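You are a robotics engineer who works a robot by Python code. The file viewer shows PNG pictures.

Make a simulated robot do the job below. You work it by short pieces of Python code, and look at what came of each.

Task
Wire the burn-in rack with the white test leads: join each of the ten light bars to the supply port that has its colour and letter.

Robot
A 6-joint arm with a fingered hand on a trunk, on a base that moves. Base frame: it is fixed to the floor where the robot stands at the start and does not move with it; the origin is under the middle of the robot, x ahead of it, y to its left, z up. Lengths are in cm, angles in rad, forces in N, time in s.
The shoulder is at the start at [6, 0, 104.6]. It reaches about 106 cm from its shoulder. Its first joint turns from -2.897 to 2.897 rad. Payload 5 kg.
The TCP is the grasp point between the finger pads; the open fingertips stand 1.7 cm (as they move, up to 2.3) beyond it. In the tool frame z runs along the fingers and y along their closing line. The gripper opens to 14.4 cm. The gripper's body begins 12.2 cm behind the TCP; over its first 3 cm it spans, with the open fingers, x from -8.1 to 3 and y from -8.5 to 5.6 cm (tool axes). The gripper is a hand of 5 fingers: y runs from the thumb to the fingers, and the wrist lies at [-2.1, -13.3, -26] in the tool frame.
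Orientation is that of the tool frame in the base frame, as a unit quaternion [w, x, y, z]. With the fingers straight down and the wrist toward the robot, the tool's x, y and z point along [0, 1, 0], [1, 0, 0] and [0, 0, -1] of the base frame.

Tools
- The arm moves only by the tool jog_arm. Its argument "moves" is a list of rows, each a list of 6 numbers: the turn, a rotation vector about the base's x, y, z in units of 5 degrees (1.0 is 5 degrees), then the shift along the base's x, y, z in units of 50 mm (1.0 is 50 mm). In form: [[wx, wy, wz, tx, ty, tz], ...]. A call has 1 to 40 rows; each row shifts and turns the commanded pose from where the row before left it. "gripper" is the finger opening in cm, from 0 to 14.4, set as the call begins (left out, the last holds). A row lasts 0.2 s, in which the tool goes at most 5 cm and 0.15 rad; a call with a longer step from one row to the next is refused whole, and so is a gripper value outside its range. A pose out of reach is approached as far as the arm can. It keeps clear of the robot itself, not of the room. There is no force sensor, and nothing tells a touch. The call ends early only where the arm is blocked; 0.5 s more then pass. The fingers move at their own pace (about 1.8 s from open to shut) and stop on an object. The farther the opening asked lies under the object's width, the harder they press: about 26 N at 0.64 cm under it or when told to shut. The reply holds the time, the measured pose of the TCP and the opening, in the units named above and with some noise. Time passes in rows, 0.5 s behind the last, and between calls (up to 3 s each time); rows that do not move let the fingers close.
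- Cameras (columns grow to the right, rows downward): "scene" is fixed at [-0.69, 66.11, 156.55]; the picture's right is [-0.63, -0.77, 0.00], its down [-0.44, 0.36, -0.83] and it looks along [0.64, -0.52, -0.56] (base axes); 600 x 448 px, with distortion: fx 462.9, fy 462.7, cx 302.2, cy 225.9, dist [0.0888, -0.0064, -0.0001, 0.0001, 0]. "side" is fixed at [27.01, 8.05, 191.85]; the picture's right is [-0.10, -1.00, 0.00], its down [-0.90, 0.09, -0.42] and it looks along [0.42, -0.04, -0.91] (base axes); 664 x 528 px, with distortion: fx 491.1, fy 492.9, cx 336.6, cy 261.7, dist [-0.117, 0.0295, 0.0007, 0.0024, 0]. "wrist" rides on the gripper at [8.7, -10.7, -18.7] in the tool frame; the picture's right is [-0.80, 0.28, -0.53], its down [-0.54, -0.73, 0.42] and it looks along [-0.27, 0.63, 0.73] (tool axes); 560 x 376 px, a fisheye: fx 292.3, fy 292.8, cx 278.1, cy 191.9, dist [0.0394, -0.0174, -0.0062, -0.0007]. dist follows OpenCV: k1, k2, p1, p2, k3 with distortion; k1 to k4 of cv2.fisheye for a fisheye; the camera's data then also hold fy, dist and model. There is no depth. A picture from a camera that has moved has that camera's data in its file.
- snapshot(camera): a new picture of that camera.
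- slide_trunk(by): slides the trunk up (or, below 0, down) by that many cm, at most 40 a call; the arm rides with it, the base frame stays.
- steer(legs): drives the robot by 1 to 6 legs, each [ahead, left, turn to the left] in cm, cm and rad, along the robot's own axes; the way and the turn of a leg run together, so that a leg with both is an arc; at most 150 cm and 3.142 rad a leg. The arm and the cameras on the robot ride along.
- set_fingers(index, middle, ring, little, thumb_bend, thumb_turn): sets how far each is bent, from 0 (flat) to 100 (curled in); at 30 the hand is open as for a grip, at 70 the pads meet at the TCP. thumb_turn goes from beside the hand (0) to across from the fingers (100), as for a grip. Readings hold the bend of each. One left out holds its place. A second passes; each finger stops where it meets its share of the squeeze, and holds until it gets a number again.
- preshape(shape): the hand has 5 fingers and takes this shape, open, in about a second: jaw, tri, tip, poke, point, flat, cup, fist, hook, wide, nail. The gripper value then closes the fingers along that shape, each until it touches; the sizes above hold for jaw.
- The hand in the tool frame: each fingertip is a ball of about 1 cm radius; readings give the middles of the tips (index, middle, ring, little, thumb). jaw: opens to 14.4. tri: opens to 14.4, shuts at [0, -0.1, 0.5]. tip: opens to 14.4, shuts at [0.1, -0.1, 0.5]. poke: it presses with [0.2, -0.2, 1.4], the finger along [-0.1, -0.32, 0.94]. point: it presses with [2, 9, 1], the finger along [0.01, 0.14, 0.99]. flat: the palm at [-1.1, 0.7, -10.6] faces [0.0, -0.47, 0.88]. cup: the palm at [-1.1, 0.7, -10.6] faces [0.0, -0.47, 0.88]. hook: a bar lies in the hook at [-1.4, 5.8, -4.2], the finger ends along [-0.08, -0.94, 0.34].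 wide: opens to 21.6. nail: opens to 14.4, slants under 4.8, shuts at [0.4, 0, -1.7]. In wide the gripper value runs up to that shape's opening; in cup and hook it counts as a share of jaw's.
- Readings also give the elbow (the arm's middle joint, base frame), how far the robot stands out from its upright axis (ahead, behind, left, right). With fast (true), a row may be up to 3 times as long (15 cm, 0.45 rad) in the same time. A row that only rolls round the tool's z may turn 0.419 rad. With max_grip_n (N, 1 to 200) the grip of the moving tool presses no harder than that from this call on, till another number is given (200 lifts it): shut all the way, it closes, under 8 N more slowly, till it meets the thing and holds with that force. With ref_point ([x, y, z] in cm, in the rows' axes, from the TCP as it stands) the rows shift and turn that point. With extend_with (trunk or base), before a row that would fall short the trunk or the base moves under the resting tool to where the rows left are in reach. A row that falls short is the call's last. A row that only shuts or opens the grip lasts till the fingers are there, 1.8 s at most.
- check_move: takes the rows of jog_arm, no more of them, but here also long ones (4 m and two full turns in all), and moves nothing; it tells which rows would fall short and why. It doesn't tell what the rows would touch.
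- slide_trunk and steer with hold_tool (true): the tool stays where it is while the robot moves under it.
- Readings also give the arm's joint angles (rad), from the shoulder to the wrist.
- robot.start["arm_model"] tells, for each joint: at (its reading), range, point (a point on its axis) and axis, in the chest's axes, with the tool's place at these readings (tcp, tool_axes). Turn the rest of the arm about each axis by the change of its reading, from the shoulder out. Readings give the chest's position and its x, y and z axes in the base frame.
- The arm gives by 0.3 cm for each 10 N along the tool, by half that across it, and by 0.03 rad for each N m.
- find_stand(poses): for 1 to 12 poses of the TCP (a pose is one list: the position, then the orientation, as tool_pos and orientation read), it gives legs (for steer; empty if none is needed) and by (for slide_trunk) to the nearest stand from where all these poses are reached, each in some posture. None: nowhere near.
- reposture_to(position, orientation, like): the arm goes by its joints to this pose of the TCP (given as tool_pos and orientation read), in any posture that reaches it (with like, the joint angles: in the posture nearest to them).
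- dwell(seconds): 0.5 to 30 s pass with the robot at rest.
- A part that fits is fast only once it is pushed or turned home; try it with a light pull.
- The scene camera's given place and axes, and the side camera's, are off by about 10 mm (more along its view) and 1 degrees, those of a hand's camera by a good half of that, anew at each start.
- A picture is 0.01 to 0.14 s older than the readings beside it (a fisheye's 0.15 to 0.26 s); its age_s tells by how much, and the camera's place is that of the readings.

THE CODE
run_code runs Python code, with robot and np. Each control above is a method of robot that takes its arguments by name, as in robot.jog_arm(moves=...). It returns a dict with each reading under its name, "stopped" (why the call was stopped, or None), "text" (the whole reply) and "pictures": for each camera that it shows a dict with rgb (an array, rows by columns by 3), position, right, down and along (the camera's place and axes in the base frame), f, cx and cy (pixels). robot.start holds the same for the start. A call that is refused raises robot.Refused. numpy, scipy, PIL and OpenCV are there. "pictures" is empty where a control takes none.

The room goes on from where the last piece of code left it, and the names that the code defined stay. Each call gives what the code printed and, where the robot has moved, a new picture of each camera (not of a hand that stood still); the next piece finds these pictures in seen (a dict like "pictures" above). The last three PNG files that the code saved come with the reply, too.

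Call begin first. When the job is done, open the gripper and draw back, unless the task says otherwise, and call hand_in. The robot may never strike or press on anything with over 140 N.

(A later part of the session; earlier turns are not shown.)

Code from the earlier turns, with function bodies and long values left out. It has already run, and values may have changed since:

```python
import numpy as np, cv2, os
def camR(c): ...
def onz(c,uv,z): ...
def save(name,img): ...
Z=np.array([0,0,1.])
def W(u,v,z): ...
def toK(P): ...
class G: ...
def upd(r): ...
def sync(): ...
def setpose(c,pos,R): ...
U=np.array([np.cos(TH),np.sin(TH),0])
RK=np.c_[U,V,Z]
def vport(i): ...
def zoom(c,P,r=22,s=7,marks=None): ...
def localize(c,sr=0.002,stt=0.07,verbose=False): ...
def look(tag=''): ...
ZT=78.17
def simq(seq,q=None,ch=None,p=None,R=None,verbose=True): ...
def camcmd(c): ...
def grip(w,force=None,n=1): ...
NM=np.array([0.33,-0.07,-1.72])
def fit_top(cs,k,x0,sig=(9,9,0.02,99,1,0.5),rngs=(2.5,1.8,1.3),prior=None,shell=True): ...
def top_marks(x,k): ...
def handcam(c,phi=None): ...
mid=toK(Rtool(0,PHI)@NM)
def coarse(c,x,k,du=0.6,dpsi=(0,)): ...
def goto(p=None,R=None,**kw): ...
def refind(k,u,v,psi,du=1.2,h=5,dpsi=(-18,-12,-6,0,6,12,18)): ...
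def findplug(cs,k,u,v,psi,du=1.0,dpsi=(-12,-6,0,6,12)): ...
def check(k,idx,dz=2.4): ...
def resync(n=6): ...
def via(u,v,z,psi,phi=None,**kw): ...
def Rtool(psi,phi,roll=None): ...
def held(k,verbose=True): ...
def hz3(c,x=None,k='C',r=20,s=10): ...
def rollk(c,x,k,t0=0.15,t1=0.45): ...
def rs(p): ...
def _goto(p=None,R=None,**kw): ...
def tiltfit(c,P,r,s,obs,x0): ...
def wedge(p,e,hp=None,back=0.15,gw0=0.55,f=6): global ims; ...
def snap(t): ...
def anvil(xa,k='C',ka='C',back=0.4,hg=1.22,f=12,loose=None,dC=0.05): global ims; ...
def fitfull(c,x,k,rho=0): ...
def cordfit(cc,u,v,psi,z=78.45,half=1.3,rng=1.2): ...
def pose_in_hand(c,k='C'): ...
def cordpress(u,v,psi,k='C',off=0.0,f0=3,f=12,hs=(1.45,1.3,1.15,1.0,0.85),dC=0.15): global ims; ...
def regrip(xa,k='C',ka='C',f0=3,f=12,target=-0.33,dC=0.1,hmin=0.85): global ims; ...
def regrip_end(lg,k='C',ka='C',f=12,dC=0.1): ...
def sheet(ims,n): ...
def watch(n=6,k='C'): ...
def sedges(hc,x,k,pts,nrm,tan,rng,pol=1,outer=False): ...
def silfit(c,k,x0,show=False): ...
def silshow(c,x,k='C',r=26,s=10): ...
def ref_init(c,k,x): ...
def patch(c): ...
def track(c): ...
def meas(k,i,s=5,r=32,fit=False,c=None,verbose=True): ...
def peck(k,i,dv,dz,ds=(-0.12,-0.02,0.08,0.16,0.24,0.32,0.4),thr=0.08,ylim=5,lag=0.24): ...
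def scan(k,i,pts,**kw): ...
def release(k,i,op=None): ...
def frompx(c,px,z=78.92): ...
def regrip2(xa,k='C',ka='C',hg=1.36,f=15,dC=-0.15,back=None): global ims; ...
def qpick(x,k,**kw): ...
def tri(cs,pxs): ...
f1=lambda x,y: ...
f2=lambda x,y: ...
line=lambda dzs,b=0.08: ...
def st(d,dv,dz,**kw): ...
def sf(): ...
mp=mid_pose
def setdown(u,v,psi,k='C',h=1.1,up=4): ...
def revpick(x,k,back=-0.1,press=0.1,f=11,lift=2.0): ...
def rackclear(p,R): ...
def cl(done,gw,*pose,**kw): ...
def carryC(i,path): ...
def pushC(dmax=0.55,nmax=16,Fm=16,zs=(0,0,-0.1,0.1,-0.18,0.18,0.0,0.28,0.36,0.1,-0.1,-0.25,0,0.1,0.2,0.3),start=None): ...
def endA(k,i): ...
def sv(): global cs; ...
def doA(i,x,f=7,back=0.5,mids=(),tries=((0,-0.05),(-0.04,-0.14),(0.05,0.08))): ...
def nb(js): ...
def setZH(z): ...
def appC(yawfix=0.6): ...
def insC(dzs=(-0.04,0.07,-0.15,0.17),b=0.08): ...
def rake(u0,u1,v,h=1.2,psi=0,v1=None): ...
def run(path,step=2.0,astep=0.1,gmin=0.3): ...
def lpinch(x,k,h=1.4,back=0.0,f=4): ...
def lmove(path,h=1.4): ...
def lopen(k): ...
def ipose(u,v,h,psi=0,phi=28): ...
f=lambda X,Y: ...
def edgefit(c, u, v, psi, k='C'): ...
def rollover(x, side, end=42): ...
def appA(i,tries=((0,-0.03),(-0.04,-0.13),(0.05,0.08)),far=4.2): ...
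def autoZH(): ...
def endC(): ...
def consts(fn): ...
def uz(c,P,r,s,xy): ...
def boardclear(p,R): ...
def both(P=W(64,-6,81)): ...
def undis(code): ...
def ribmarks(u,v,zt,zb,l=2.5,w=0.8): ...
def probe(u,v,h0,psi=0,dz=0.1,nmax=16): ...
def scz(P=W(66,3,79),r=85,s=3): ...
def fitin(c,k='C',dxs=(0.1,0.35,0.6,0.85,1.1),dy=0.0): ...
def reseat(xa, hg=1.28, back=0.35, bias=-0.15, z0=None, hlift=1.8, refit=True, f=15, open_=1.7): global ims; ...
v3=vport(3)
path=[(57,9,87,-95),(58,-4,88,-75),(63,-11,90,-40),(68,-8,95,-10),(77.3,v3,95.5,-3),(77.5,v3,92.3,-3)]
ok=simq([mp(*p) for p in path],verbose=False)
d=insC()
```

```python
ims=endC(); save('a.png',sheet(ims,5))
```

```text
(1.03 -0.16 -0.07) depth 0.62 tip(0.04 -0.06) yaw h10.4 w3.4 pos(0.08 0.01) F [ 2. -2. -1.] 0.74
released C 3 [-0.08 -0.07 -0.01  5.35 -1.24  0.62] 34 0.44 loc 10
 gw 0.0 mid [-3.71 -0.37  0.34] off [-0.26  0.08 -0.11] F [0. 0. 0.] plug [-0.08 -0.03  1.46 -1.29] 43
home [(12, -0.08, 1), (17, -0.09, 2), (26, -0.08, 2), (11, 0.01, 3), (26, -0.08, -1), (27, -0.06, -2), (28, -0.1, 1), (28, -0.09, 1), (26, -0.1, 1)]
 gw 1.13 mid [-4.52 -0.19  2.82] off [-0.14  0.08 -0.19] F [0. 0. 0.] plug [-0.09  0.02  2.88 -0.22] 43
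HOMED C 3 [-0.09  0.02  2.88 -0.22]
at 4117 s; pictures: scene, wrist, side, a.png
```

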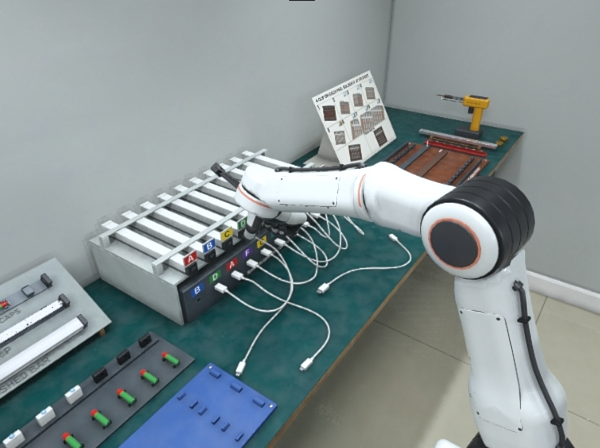

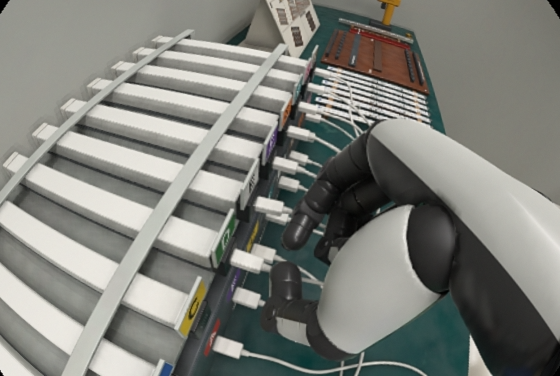

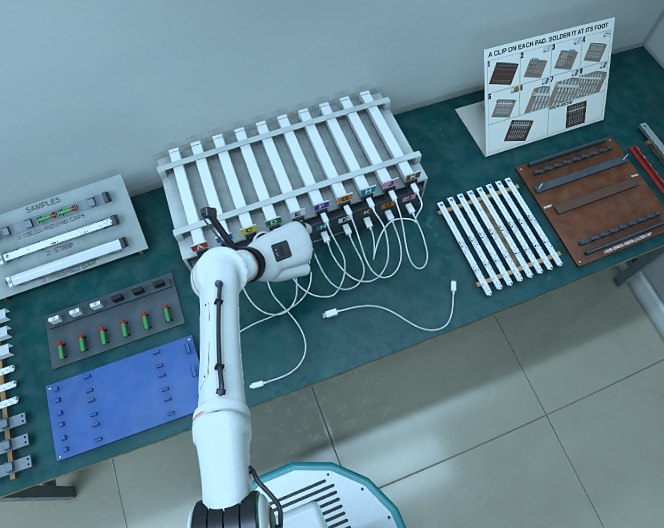

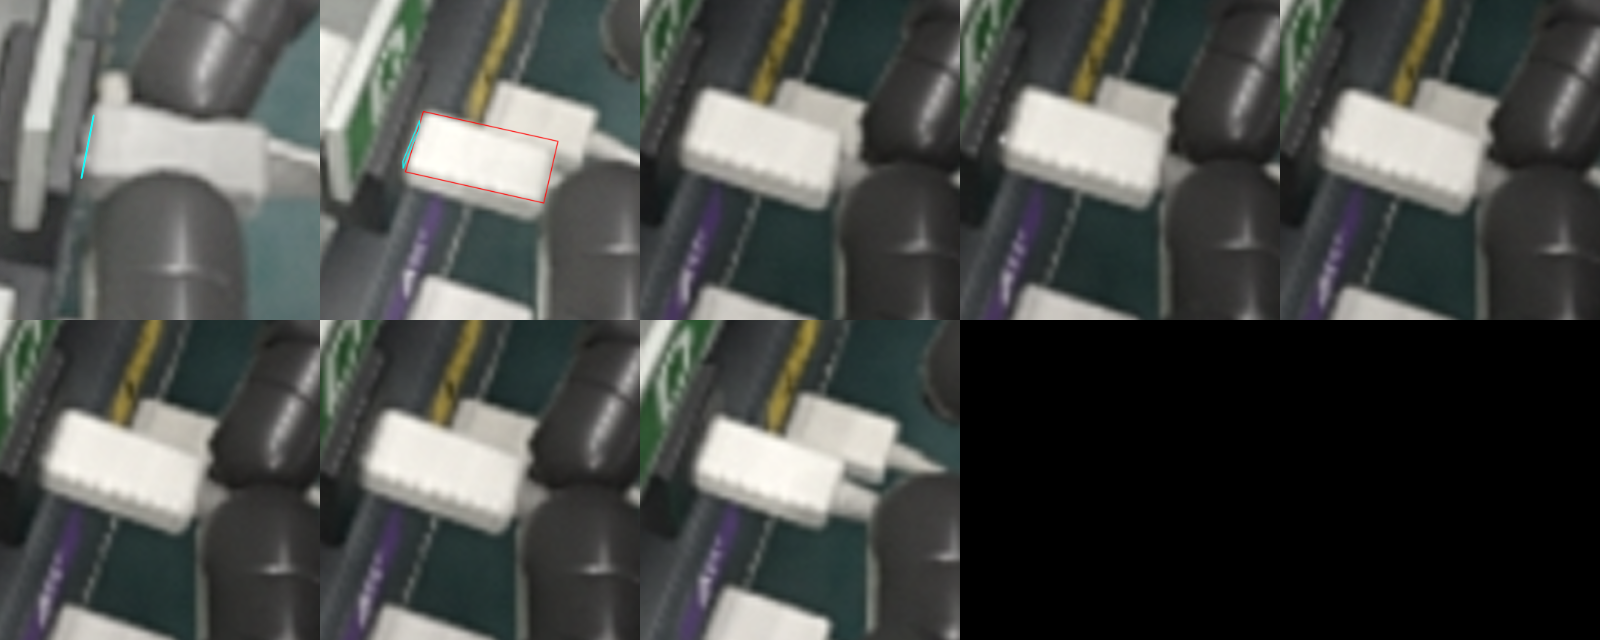

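```python
goto(G.cp+2*Z-1*U); resync()
ims=check('C',[3,4,5,6],dz=3.2); print([localize(G.views[-j])['n'] for j in (7,5,3,1)]); save('a.png',sheet(ims,4))
```

```text
    mv(-0.55,0,0.1,0.25); grip(1.1,20,1); mv(-0.5,0,0,0.5); mv(-0.4,0,2.5,1); robot.dwell(seconds=0.5); G.e0=None; im=hmeas(); G.skip=None; return im

resync [-0.23  0.04 -0.27] [-0.07  0.22  0.18] sd [0.004 0.    0.004]
C 3 [-0.07  0.1  -1.87  0.19] 88 0.4
C 4 [-0.1  -0.16  5.86 -1.39] 88 0.22
C 5 [-0.06  0.01 -0.55 -0.35] 82 0.29
C 6 [-0.07 -0.06  3.28 -2.13] 90 0.25
[21, 20, 19, 26]
at 4125 s; pictures: scene, wrist, side, a.png
```

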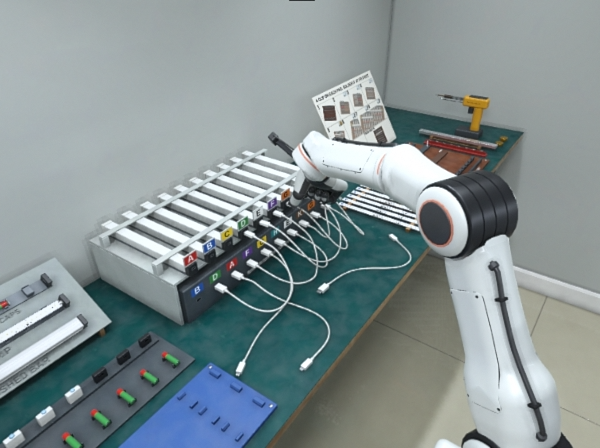

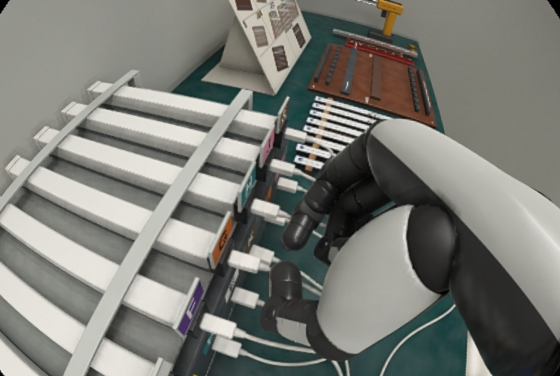

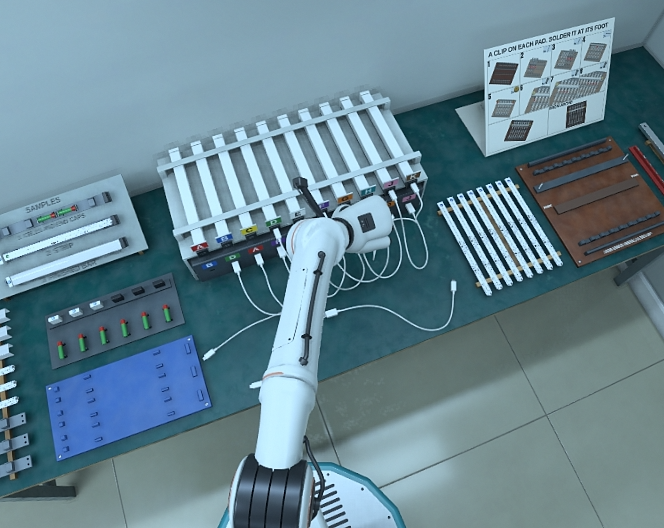

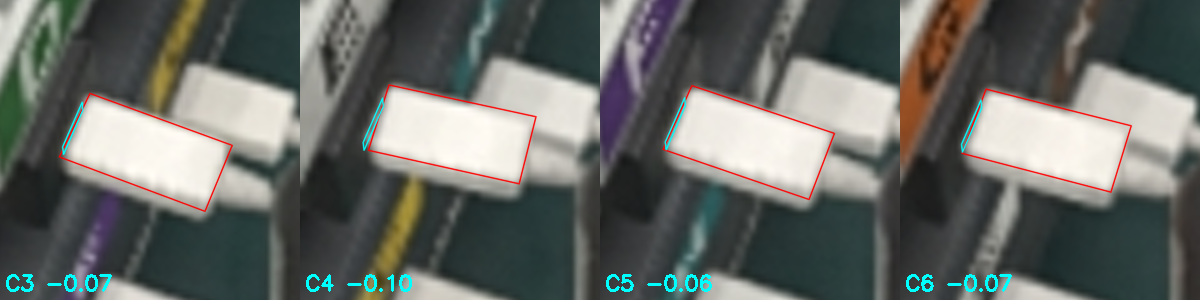

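```python
goto(G.cp+2*Z-1*U); via(68,-20,101,10,grip=2.6,force=20)
r=upd(robot.slide_trunk(by=-7,hold_tool=True)); print(r['stopped'],r['trunk travel left (down, up)']); sync(); resync()
print(simq([(W(*P),Rtool(ps,ph)) for ps,ph,P in ((60,10,(62,-24,99)),(70,10,(62,-8,95)),(75,10,(64,10,90)))]))
save('a.png',sv())
```

```text
None [-26.6, 32.4]
resync [ 0.    0.   -0.02] [-0.  0.  0.] sd [0.    0.005 0.   ]
[ 62. -24.  99.] [ 0.899  0.188  0.     1.371  0.066  1.219 -0.737] E 0.00 marg 0.94 q6min 0.84 wrist [ 47.19  -23.051 124.24 ]
[62. -8. 95.] [ 0.692 -0.086  0.     1.779  0.138  1.054 -0.714] E 0.00 marg 0.79 q6min 1.05 wrist [ 47.251  -9.637 120.24 ]
[64. 10. 90.] [ 0.283 -0.232  0.     2.041  0.008  0.802 -0.269] E 0.00 marg 0.52 q6min 0.80 wrist [ 49.449   7.084 115.24 ]
True
at 4137 s; pictures: scene, wrist, side, a.png
```

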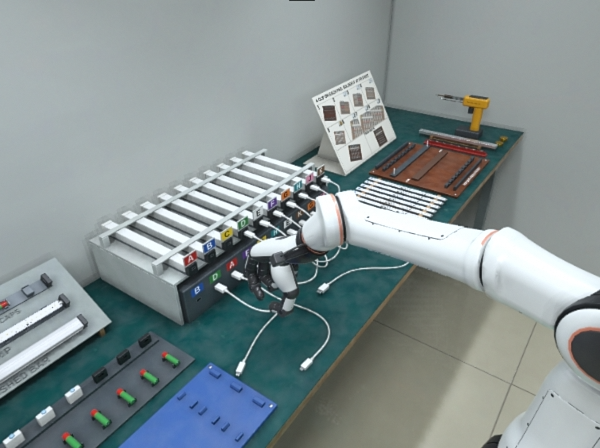

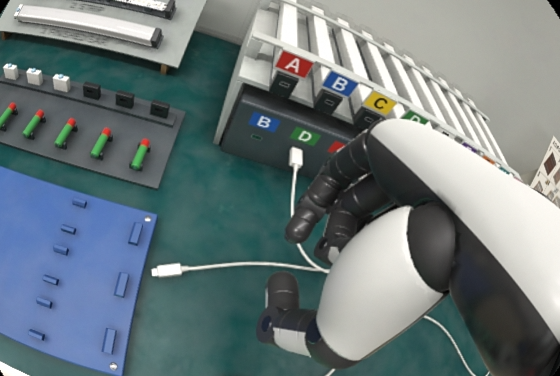

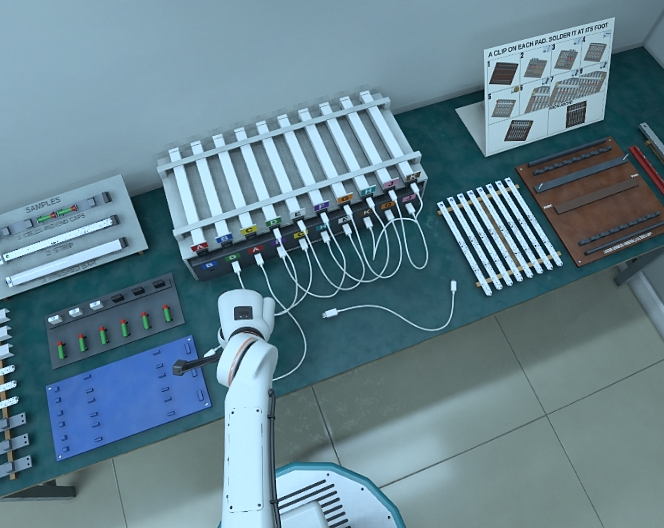

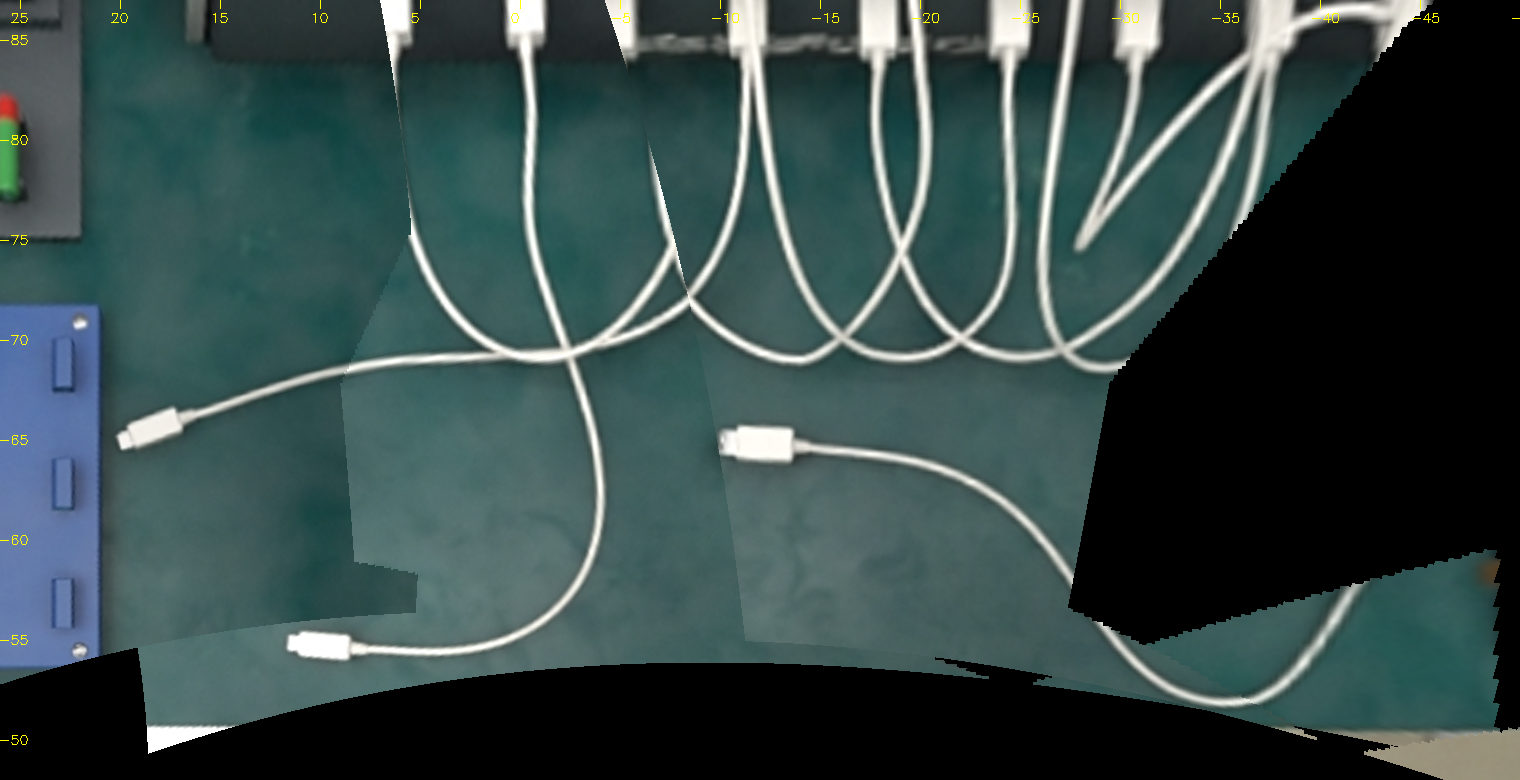

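```python
xa,im=refind('C',54.8,9.9,86); ims=[im]
pC=[(62,14,83,105),(56.5,7,82.5,92)]; v2=vport(2)
path=[(57,6,86,75),(64,3,90,42),(68,v2,95,12),(77.3,v2,95.5,-3),(77.5,v2,92.3,-3)]
ok=simq([mp(*p) for p in [(63.5,17.5,83.2,108),(65.5,18.2,79.1,108)]+pC+[(54.5,5.3,81.2,86),(54.8,9.9,79.4,86)]+path]); print(ok)
if ok:
    x,im=refind('C',65.5,18.2,108); ims.append(im)
    c=qpick(x,'C',back=0.3,lift=2.2); ims.append(cv2.resize(hz3(c),(420,420)))
    run(pC,step=1.0,astep=0.07); c=held('C'); ims.append(cv2.resize(hz3(c),(420,420))); save('a.png',sheet(ims,4))
```

```text
plug C [54.59  9.63 78.62 84.91  0.01  0.09] 48 0.2
[63.407 18.012 81.526] [ 0.395  0.076  0.     2.024  0.622  1.155 -1.357] E 0.00 marg 0.23 q6min 1.07 wrist [ 55.103   0.53  103.497]
[65.407 18.712 77.426] [ 0.365  0.172  0.     2.017  0.709  1.068 -1.403] E 0.00 marg 0.54 q6min 1.07 wrist [57.103  1.23  99.397]
[61.934 14.517 81.326] [ 0.481  0.053  0.     2.056  0.614  1.177 -1.393] E 0.00 marg 0.51 q6min 1.10 wrist [ 52.726  -2.507 103.297]
[56.552  7.518 80.826] [ 0.694 -0.082  0.     2.216  0.64   1.147 -1.4  ] E 0.00 marg 0.35 q6min 1.15 wrist [ 43.751  -6.998 102.797]
[54.606  5.81  79.526] [ 0.76  -0.13   0.     2.3    0.687  1.09  -1.396] E 0.00 marg 0.27 q6min 1.09 wrist [ 40.357  -7.288 101.497]
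[54.906 10.41  77.726] [ 0.65  -0.176  0.     2.396  0.784  0.967 -1.35 ] E 0.00 marg 0.17 q6min 0.97 wrist [40.657 -2.688 99.697]
[57.201  6.48  84.326] [ 0.672 -0.255  0.     2.288  0.659  0.95  -1.023] E 0.00 marg 0.20 q6min 0.95 wrist [ 40.715  -3.659 106.297]
[64.43   3.293 88.326] [ 0.413 -0.292  0.     2.216  0.054  0.507  0.353] E 0.00 marg 0.28 q6min 0.51 wrist [ 45.082   3.769 110.297]
[68.519 -0.043 93.326] [ 0.191 -0.177  0.     1.99  -0.89   0.889  1.479] E 0.00 marg 0.37 q6min 0.52 wrist [ 52.001  10.043 115.297]
[77.812 -0.178 93.826] [ 0.076  0.157  0.     1.615 -1.11   1.22   1.696] E 0.00 marg 0.66 q6min 0.96 wrist [ 64.467  13.839 115.797]
[78.012 -0.178 90.626] [ 0.075  0.176  0.     1.67  -1.122  1.157  1.779] E 0.00 marg 0.90 q6min 1.16 wrist [ 64.667  13.839 112.597]
True
plug C [ 65.34  18.23  78.62 111.02  -0.05   0.28] 48 0.23
e [-0.02 -0.03 -0.1 ] refit [-0.04 -0.12 -0.   -0.64 -0.02  0.25] 39 0.21
  held gw 0.73 rel [0.3  0.03] yaw 2.7 31
0.68 0.66   held gw 0.66 rel [0.39 0.11] yaw -3.5 19
at 4154 s; pictures: scene, wrist, side, a.png
```

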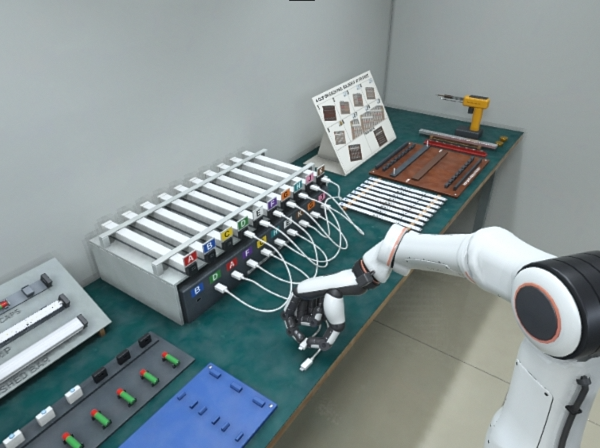

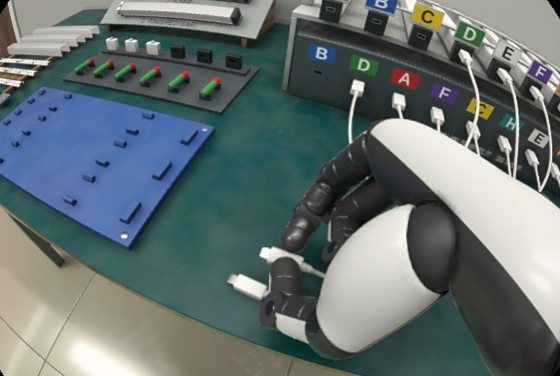

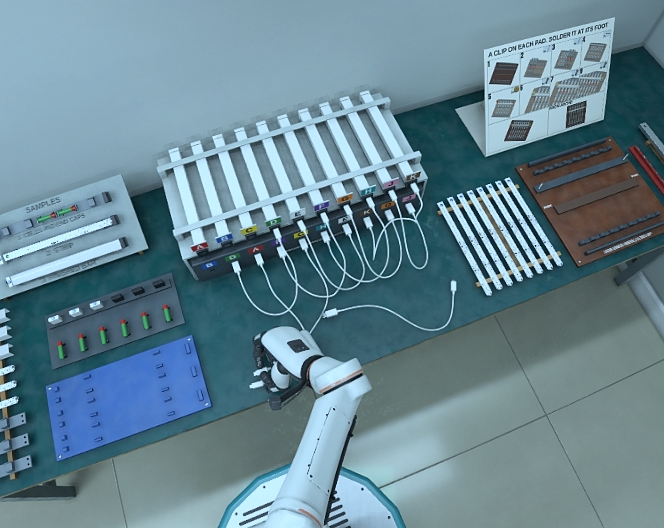

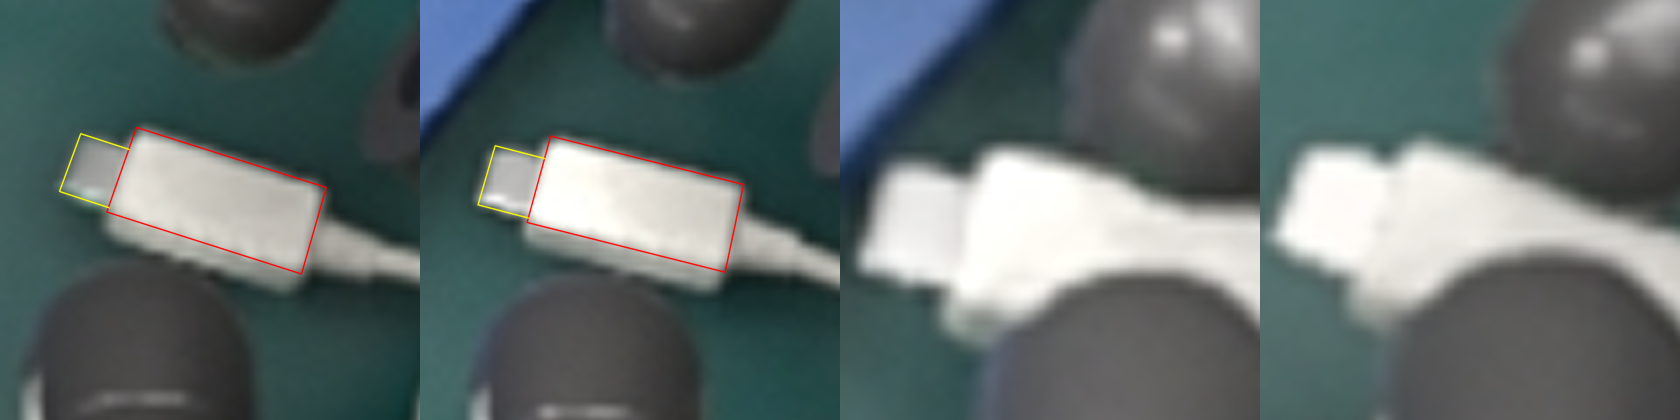

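```python
def regrip3(xa,**kw):
    es=[]
    def E(): es.append(toK(G.p+G.R@NM-G.cp-G.cR@NM)); return np.mean(es[-4:],0)
    psi=xa[3]; a=np.array([np.cos(np.radians(psi)),np.sin(np.radians(psi))])
    via(*(xa[:2]-4.6*a),ZT+3.0,psi,step=1.2,astep=0.08); E(); via(*(xa[:2]-4.1*a),ZT+2.5,psi,step=0.6); e=E(); robot.dwell(seconds=0.5)
    c=held('C'); cc=camcmd(c); cc=setpose(c,cc['position']+RK@e,camR(cc)); y=coarse(cc,xa,'C',0.7,(-8,-4,0,4,8)); y,n,mad=fit_top([cc],'C',y,sig=(9,9,0.02,99,0.5,0.5),shell=False)
    print('anvil refit',(y-xa).round(2),n,mad,'e',e.round(2))
    if not(n>25 and mad<0.6 and np.abs(y[:2]-xa[:2]).max()<1): save('a.png',zoom(cc,W(*y[:3]),40,5,top_marks(y,'C'))); raise RuntimeError('anvil not found')
    G.xa=y.copy(); reseat(y,**kw)
regrip3(np.r_[xa[:4],0,0],bias=-0.15,open_=1.75)
```

```text
held gw 0.62 rel [0.4  0.16] yaw -2.6 24
anvil refit [ 0.03 -0.08 -0.01  4.76 -0.08  0.58] 47 0.35 e [0.04 0.1  0.12]
 pressed gw 0.94 h 1.64 rel [ 0.55 -0.09 -0.54] yaw 1.2 29
 open gw 1.58 h 1.25 rel [0.47 0.45 0.15] yaw 10.2 35
 moved gw 1.70 h 1.00 rel [0.39 0.09 0.15] yaw 8.0 40
 shut gw 0.84 h 1.01 rel [ 0.42 -0.03  0.15] yaw 8.8 32
 lift gw 0.82 h 2.98 rel [ 0.42 -0.04  0.15] yaw 8.0 34
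anvil after [-1.64 -7.6  -0.   -3.34 -0.    0.02] 0 9
Traceback (most recent call last):
  File "code423", line 10, in <module>
    regrip3(np.r_[xa[:4],0,0],bias=-0.15,open_=1.75)
    ~~~~~~~^^^^^^^^^^^^^^^^^^^^^^^^^^^^^^^^^^^^^^^^^
  File "code423", line 9, in regrip3
    G.xa=y.copy(); reseat(y,**kw)
                   ~~~~~~^^^^^^^^
RuntimeError: anvil not seen after
at 4171 s; pictures: scene, wrist, side, a.png
```

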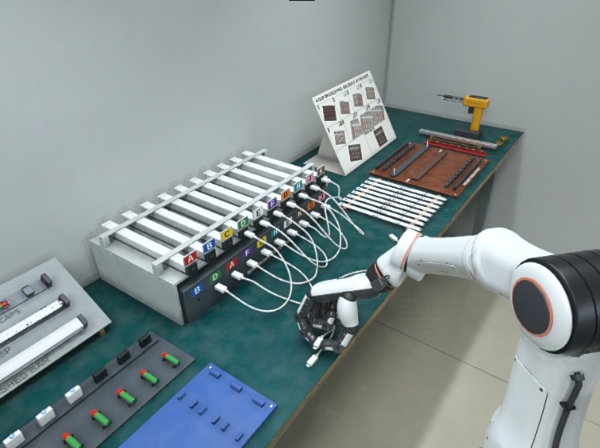

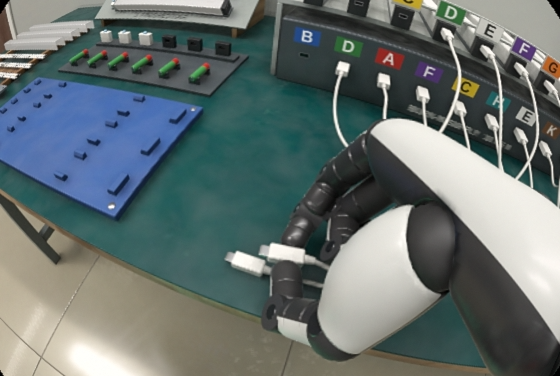

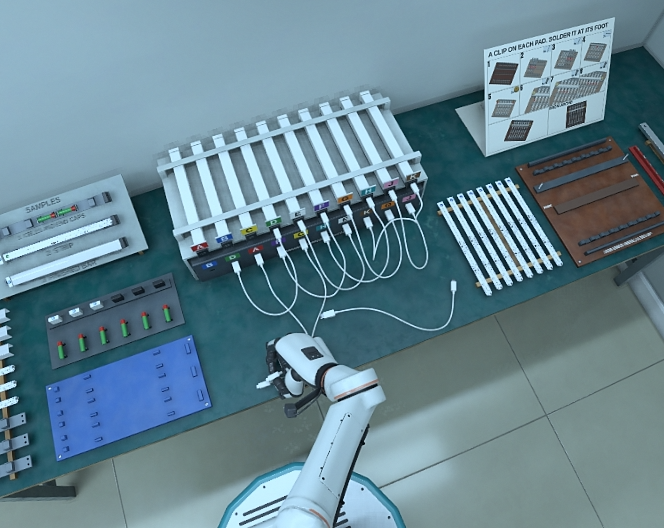

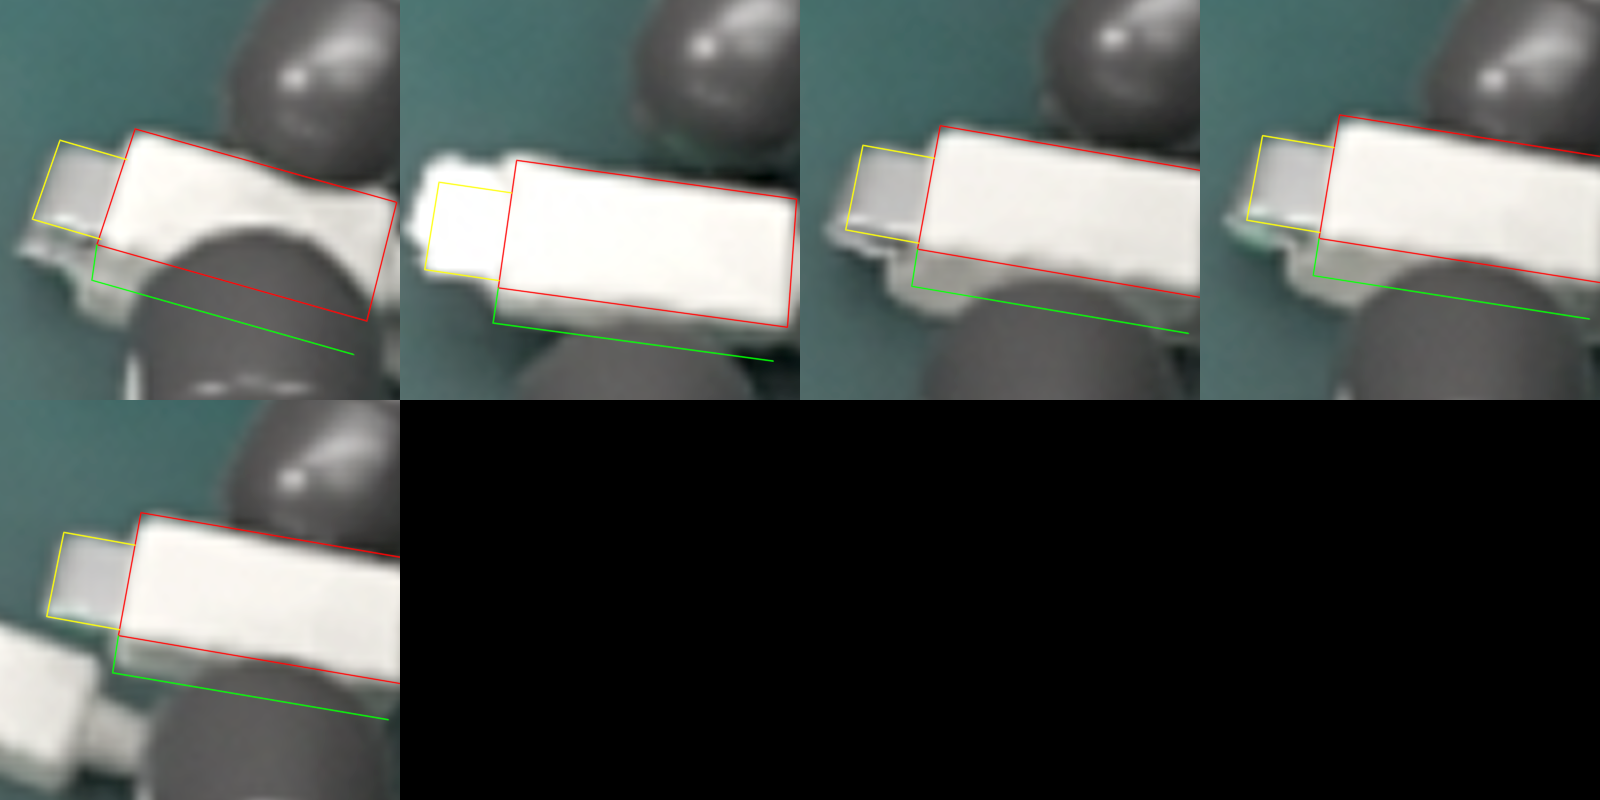

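```python
grip(0,15,3); robot.dwell(seconds=0.5); c=look(); b=fitin(c); G.xi=b[0]; print((G.xi-np.r_[mid,0,0,0]).round(2),b[1:],c['gw'])
y=silfit(c,'C',G.xi); print('sil',(y[0]-np.r_[mid,0,0,0]).round(2),y[1:],'roll',np.round(rollk(handcam(c),G.xi,'C',0.1,0.3),2),G.last['fingertips'][0],G.last['fingertips'][4])
cc=camcmd(c); p=frompx(cc,[(240,260),(263,268)]) if False else toK(onz(cc,np.array([[249.,264]]),79.07))[0]; print(p)
xA=findplug([cc],'C',p[0],p[1],88,du=0.8)
save('a.png',sheet([silshow(c,y[0]),cv2.resize(hz3(c,G.xi,r=26),(520,520))],2))
```

```text
[ 0.44 -0.16  0.15  9.41 -0.06  0.35] (30, np.float64(0.3)) 0.67
sil [ 0.45 -0.04  0.15  6.27  0.    0.  ] ((16, 4, 9), np.float64(0.1), np.float64(0.0)) roll [-29.65   1.17  -0.01  34.21] [0.43, 1.34, -1.46] [0.28, -1.4, -1.84]
[53.906  7.896 79.07 ]
plug C [54.14  8.07 78.61 89.45 -0.15  0.53] 48 0.29
at 4172 s; pictures: scene, wrist, side, a.png
```

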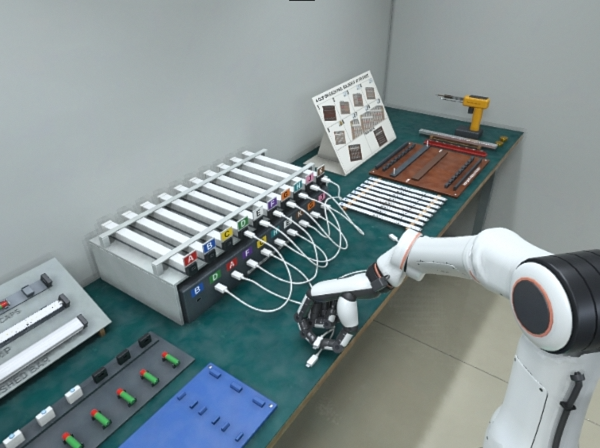

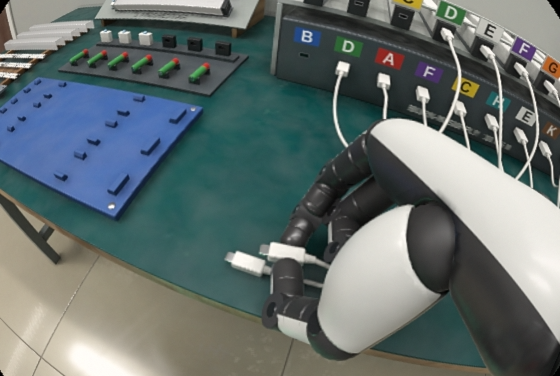

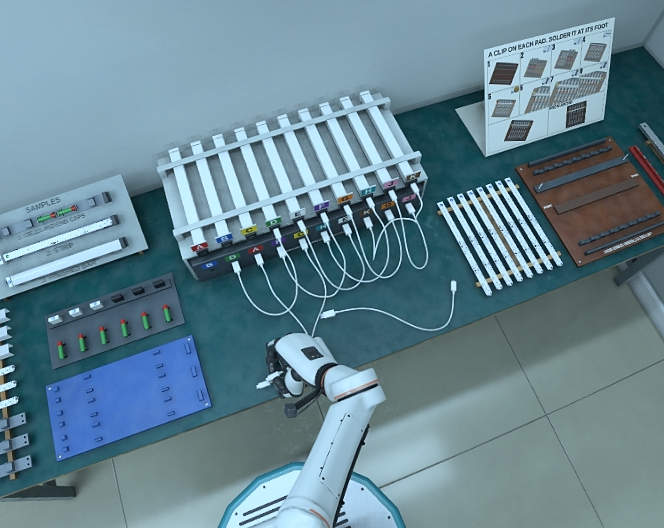

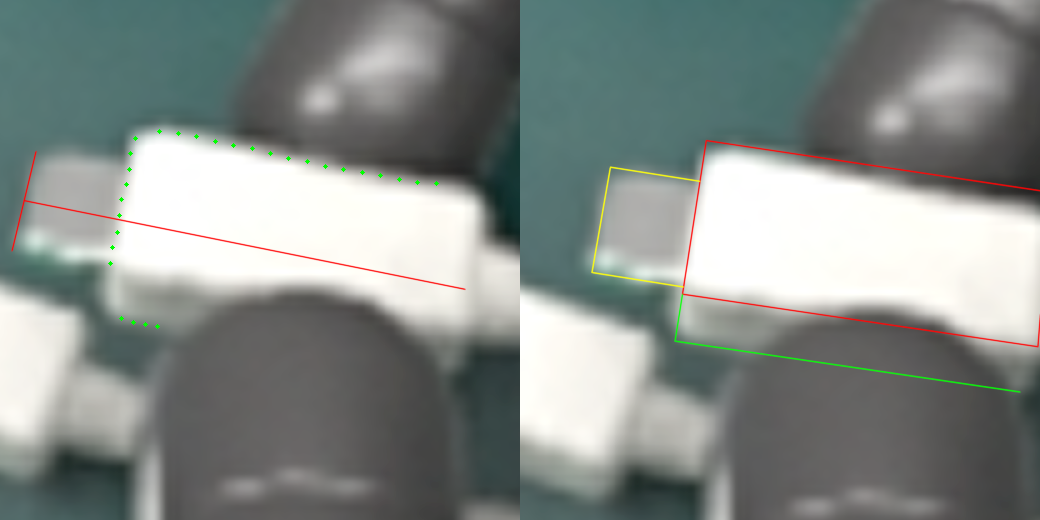

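```python
G.xi=np.r_[y[0][:4],0,0]
ims=carryC(2,path); save('a.png',sheet(ims,4))
```

```text
held gw 0.66 rel [ 0.42 -0.13] yaw 9.3 30
  held gw 0.67 rel [ 0.4 -0.1] yaw 8.6 29
  held gw 0.65 rel [ 0.39 -0.11] yaw 7.9 27
  held gw 0.73 rel [ 0.4  -0.11] yaw 8.5 28
  held gw 0.73 rel [ 0.4  -0.12] yaw 7.8 29
at 4184 s; pictures: scene, wrist, side, a.png
```

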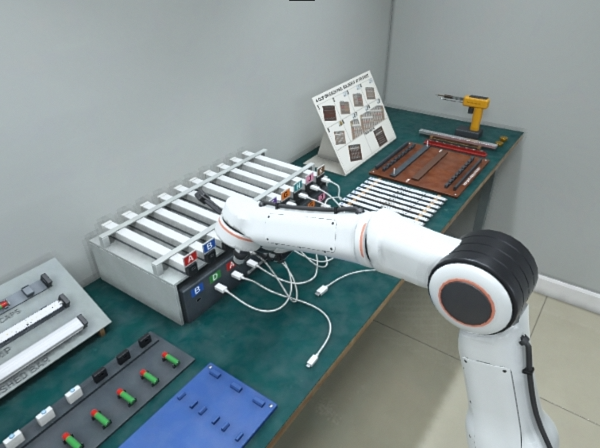

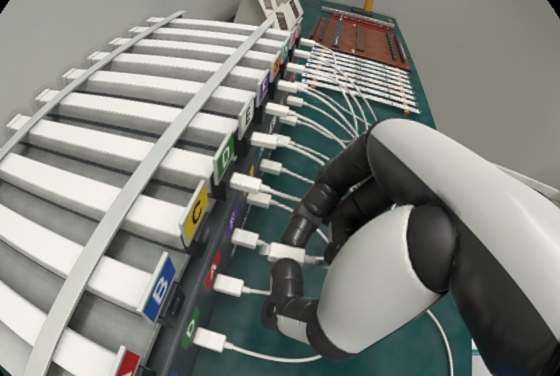

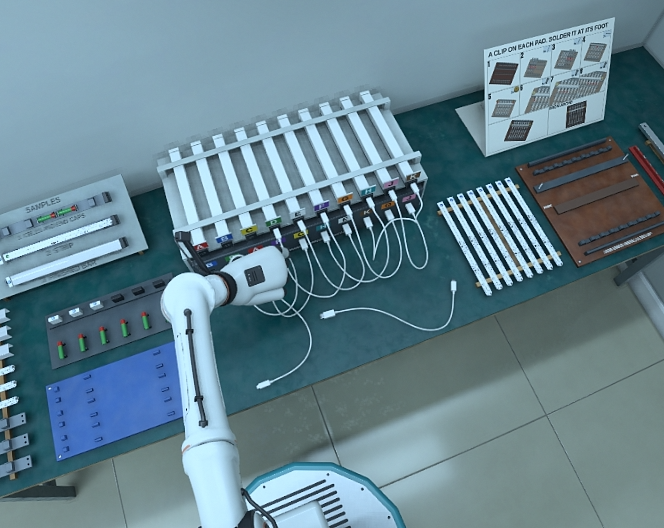

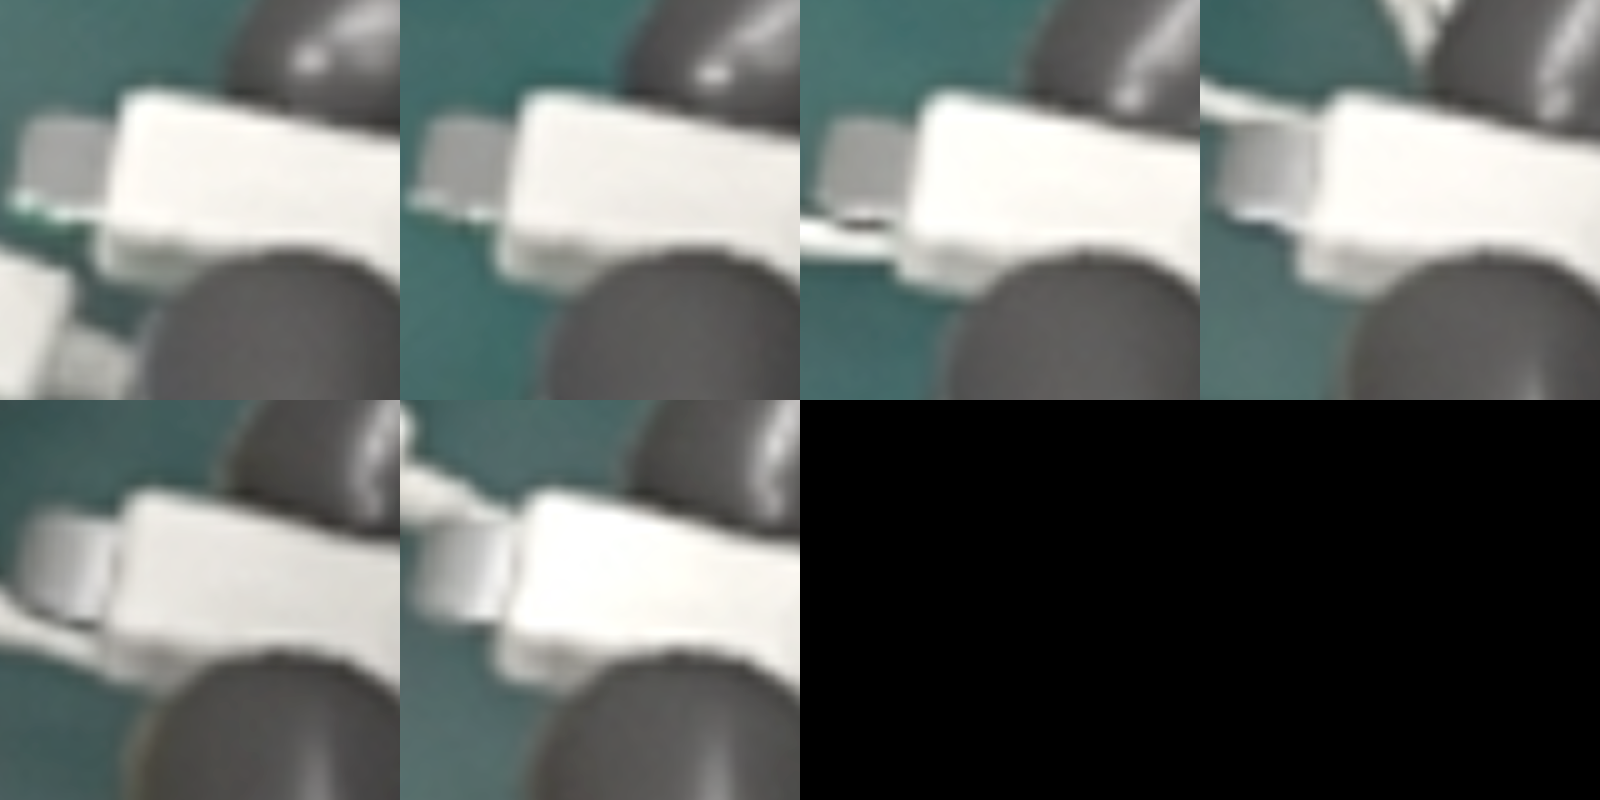

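```python
autoZH(); appC(0.75)
```

```text
fingers rel 0.01 sil -0.01 yaw 4.2 ZH 0.15 -> 0.26
inhand [ 0.39 -0.04  0.26  8.66  0.    0.24] 27 0.71 gw 0.73
vo 130 off [-0.1   0.1  -0.11] [-0.26  0.28  0.11]
 cmd [-0.5 -0.   0. ] give [-0.02  0.03 -0.06] 130 | gw 0.67 [ 0.31 -0.01  6.21] 0.13 | tip [-0.69  0.1  -0.17]
((16, 4, 9), np.float64(0.2), np.float64(-0.04)) [0.32 0.1  0.26 5.77 0.   0.  ] [0.46, 1.3, -1.62] [0.31, -1.53, -1.78]
 cmd [-0.67  0.09 -0.14] give [-0.02  0.02 -0.07] 130 | gw 0.67 [0.42 0.1  5.77] 0.04 | tip [-0.57  0.17 -0.19]
at 4191 s; pictures: scene, wrist, side, b.png
```

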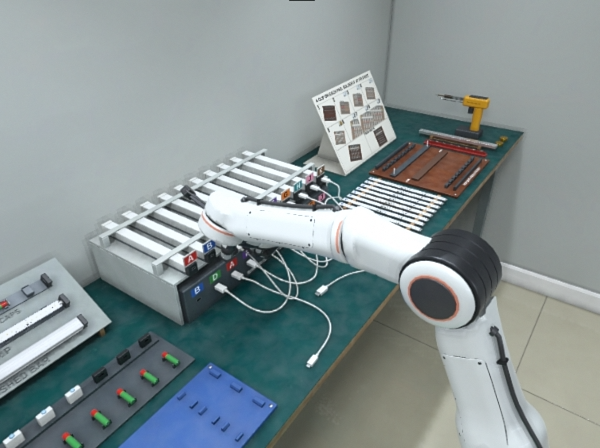

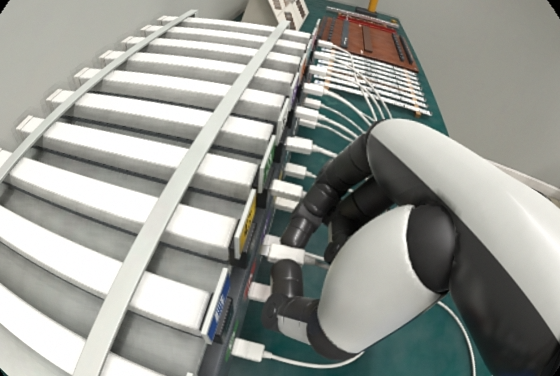

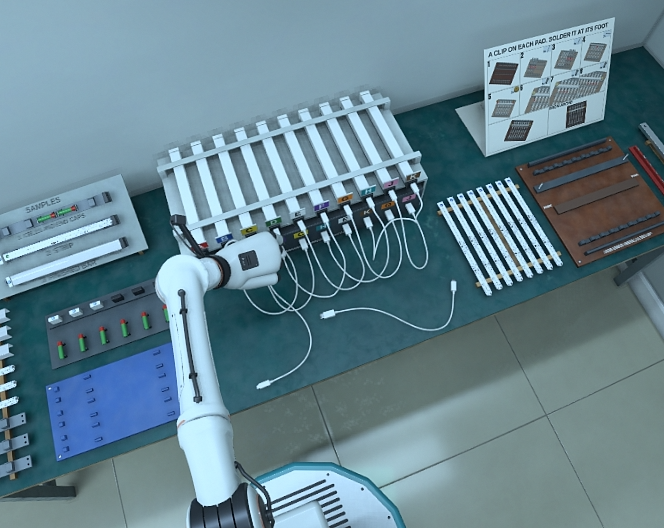

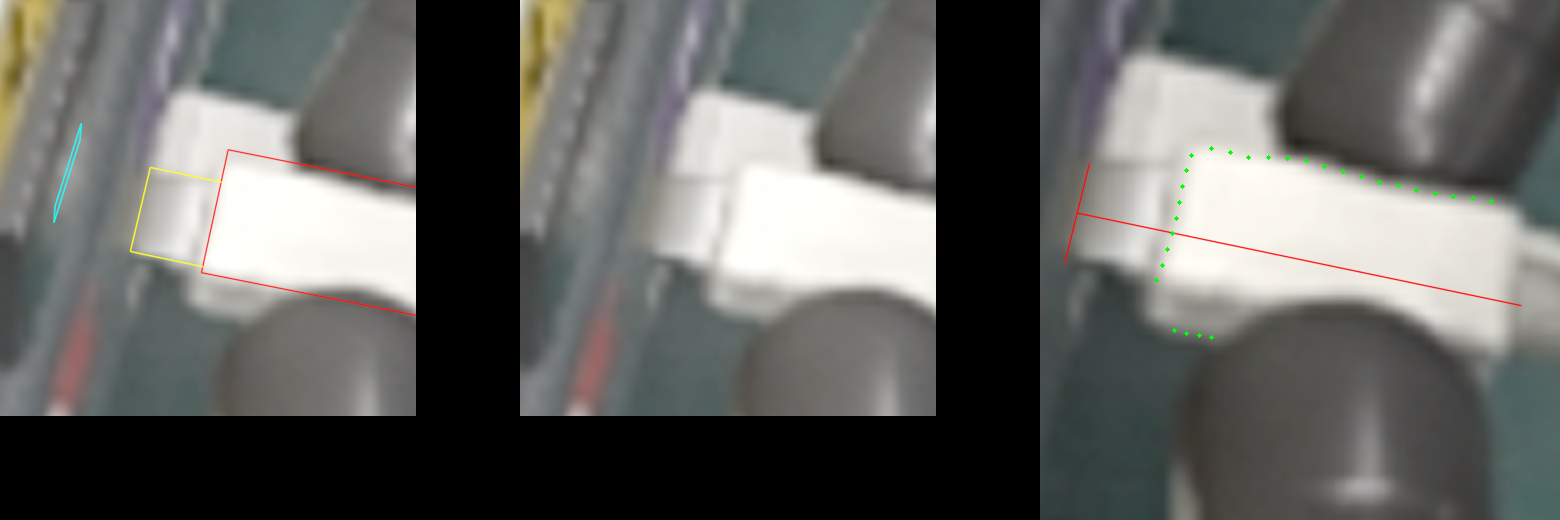

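```python
d=insC(); print(d)
```

```text
peck 0.06 -0.04 hand [0.42 0.07 6.36] -0.12:(-0.21 0.06 -0.01 y-0.5 g-0.15) -0.02:(-0.11 0.12 -0.04 y0.7 g-0.14) 0.08:(-0.12 0.08 -0.02 y0.4 g-0.25) 0.16:(-0.03 0.08 -0.04 y0.6 g-0.24) 0.24:(0.01 0.06 -0.05 y0.4 g-0.26) 0.32:(0.06 0.07 -0.05 y0.3 g-0.29)
peck 0.12 0.07 hand [0.42 0.06 5.96] -0.12:(-0.11 0.14 0.08 y-0.1 g-0.00) -0.02:(-0.11 0.14 0.09 y-0.1 g-0.11) 0.08:(0.02 0.12 0.07 y-0.1 g-0.08) 0.16:(0.02 0.07 0.05 y-0.2 g-0.15) 0.24:(0.06 0.08 0.05 y0.3 g-0.18) 0.32:(0.05 0.03 0.01 y-0.6 g-0.22)
peck 0.0 -0.15 hand [0.43 0.05 6.16] -0.12:(-0.10 -0.06 -0.11 y-0.1 g-0.02) -0.02:(-0.04 -0.03 -0.14 y-0.1 g-0.06) 0.08:(0.03 -0.01 -0.13 y-0.1 g-0.09) 0.16:(0.02 -0.02 -0.13 y-0.2 g-0.17) 0.24:(0.06 -0.00 -0.12 y-0.1 g-0.20) 0.32:(0.10 0.01 -0.12 y0.0 g-0.24) 0.40:(0.13 -0.01 -0.13 y-0.9 g-0.25)
True
(0.48 -0.02 0.00) depth 0.16 tip(0.04 -0.15) yaw h6.9 w3.1 pos(0.36 0.01) F [16.  1.  5.] 0.73
(0.52 -0.02 0.00) depth 0.18 tip(-0.01 -0.19) yaw h7.1 w3.4 pos(0.32 0.01) F [15.  6.  6.] 0.72
(0.56 -0.02 -0.10) depth 0.26 tip(0.04 -0.21) yaw h7.6 w3.3 pos(0.32 -0.00) F [12.  2.  3.] 0.72
(0.64 -0.02 -0.10) depth 0.30 tip(-0.02 -0.23) yaw h7.3 w1.3 pos(0.32 0.00) F [14.  3.  4.] 0.71
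(0.68 -0.04 -0.10) depth 0.27 tip(-0.06 -0.23) yaw h7.0 w0.9 pos(0.31 0.01) F [18.  4.  5.] 0.64
(0.68 -0.08 -0.10) depth 0.34 tip(-0.07 -0.24) yaw h7.1 w0.9 pos(0.31 0.01) F [13.  2.  5.] 0.66
(0.72 -0.09 -0.10) depth 0.31 tip(-0.05 -0.22) yaw h7.8 w1.7 pos(0.30 0.01) F [16.  2.  5.] 0.66
(0.72 -0.11 -0.10) depth 0.31 tip(-0.03 -0.21) yaw h8.4 w2.3 pos(0.29 0.02) F [16.  1.  4.] 0.66
(0.76 -0.12 -0.20) depth 0.33 tip(0.00 -0.20) yaw h11.3 w5.3 pos(0.28 0.02) F [14.  5. -0.] 0.66
(0.80 -0.12 0.00) depth 0.35 tip(0.04 -0.19) yaw h12.0 w4.9 pos(0.28 0.00) F [18.  3.  8.] 0.68
(0.80 -0.12 -0.28) depth 0.55 tip(-0.12 -0.36) yaw h8.5 w-0.2 pos(0.29 -0.03) F [5. 2. 0.] 0.71
(0.88 -0.12 -0.28) depth 0.56 tip(-0.14 -0.40) yaw h6.6 w-1.5 pos(0.29 -0.02) F [10. -1.  3.] 0.7
pp [ 0.88 -0.12 -0.28 -4.24]
0.5601016158235552
at 4218 s; pictures: scene, wrist, side, a.png
```

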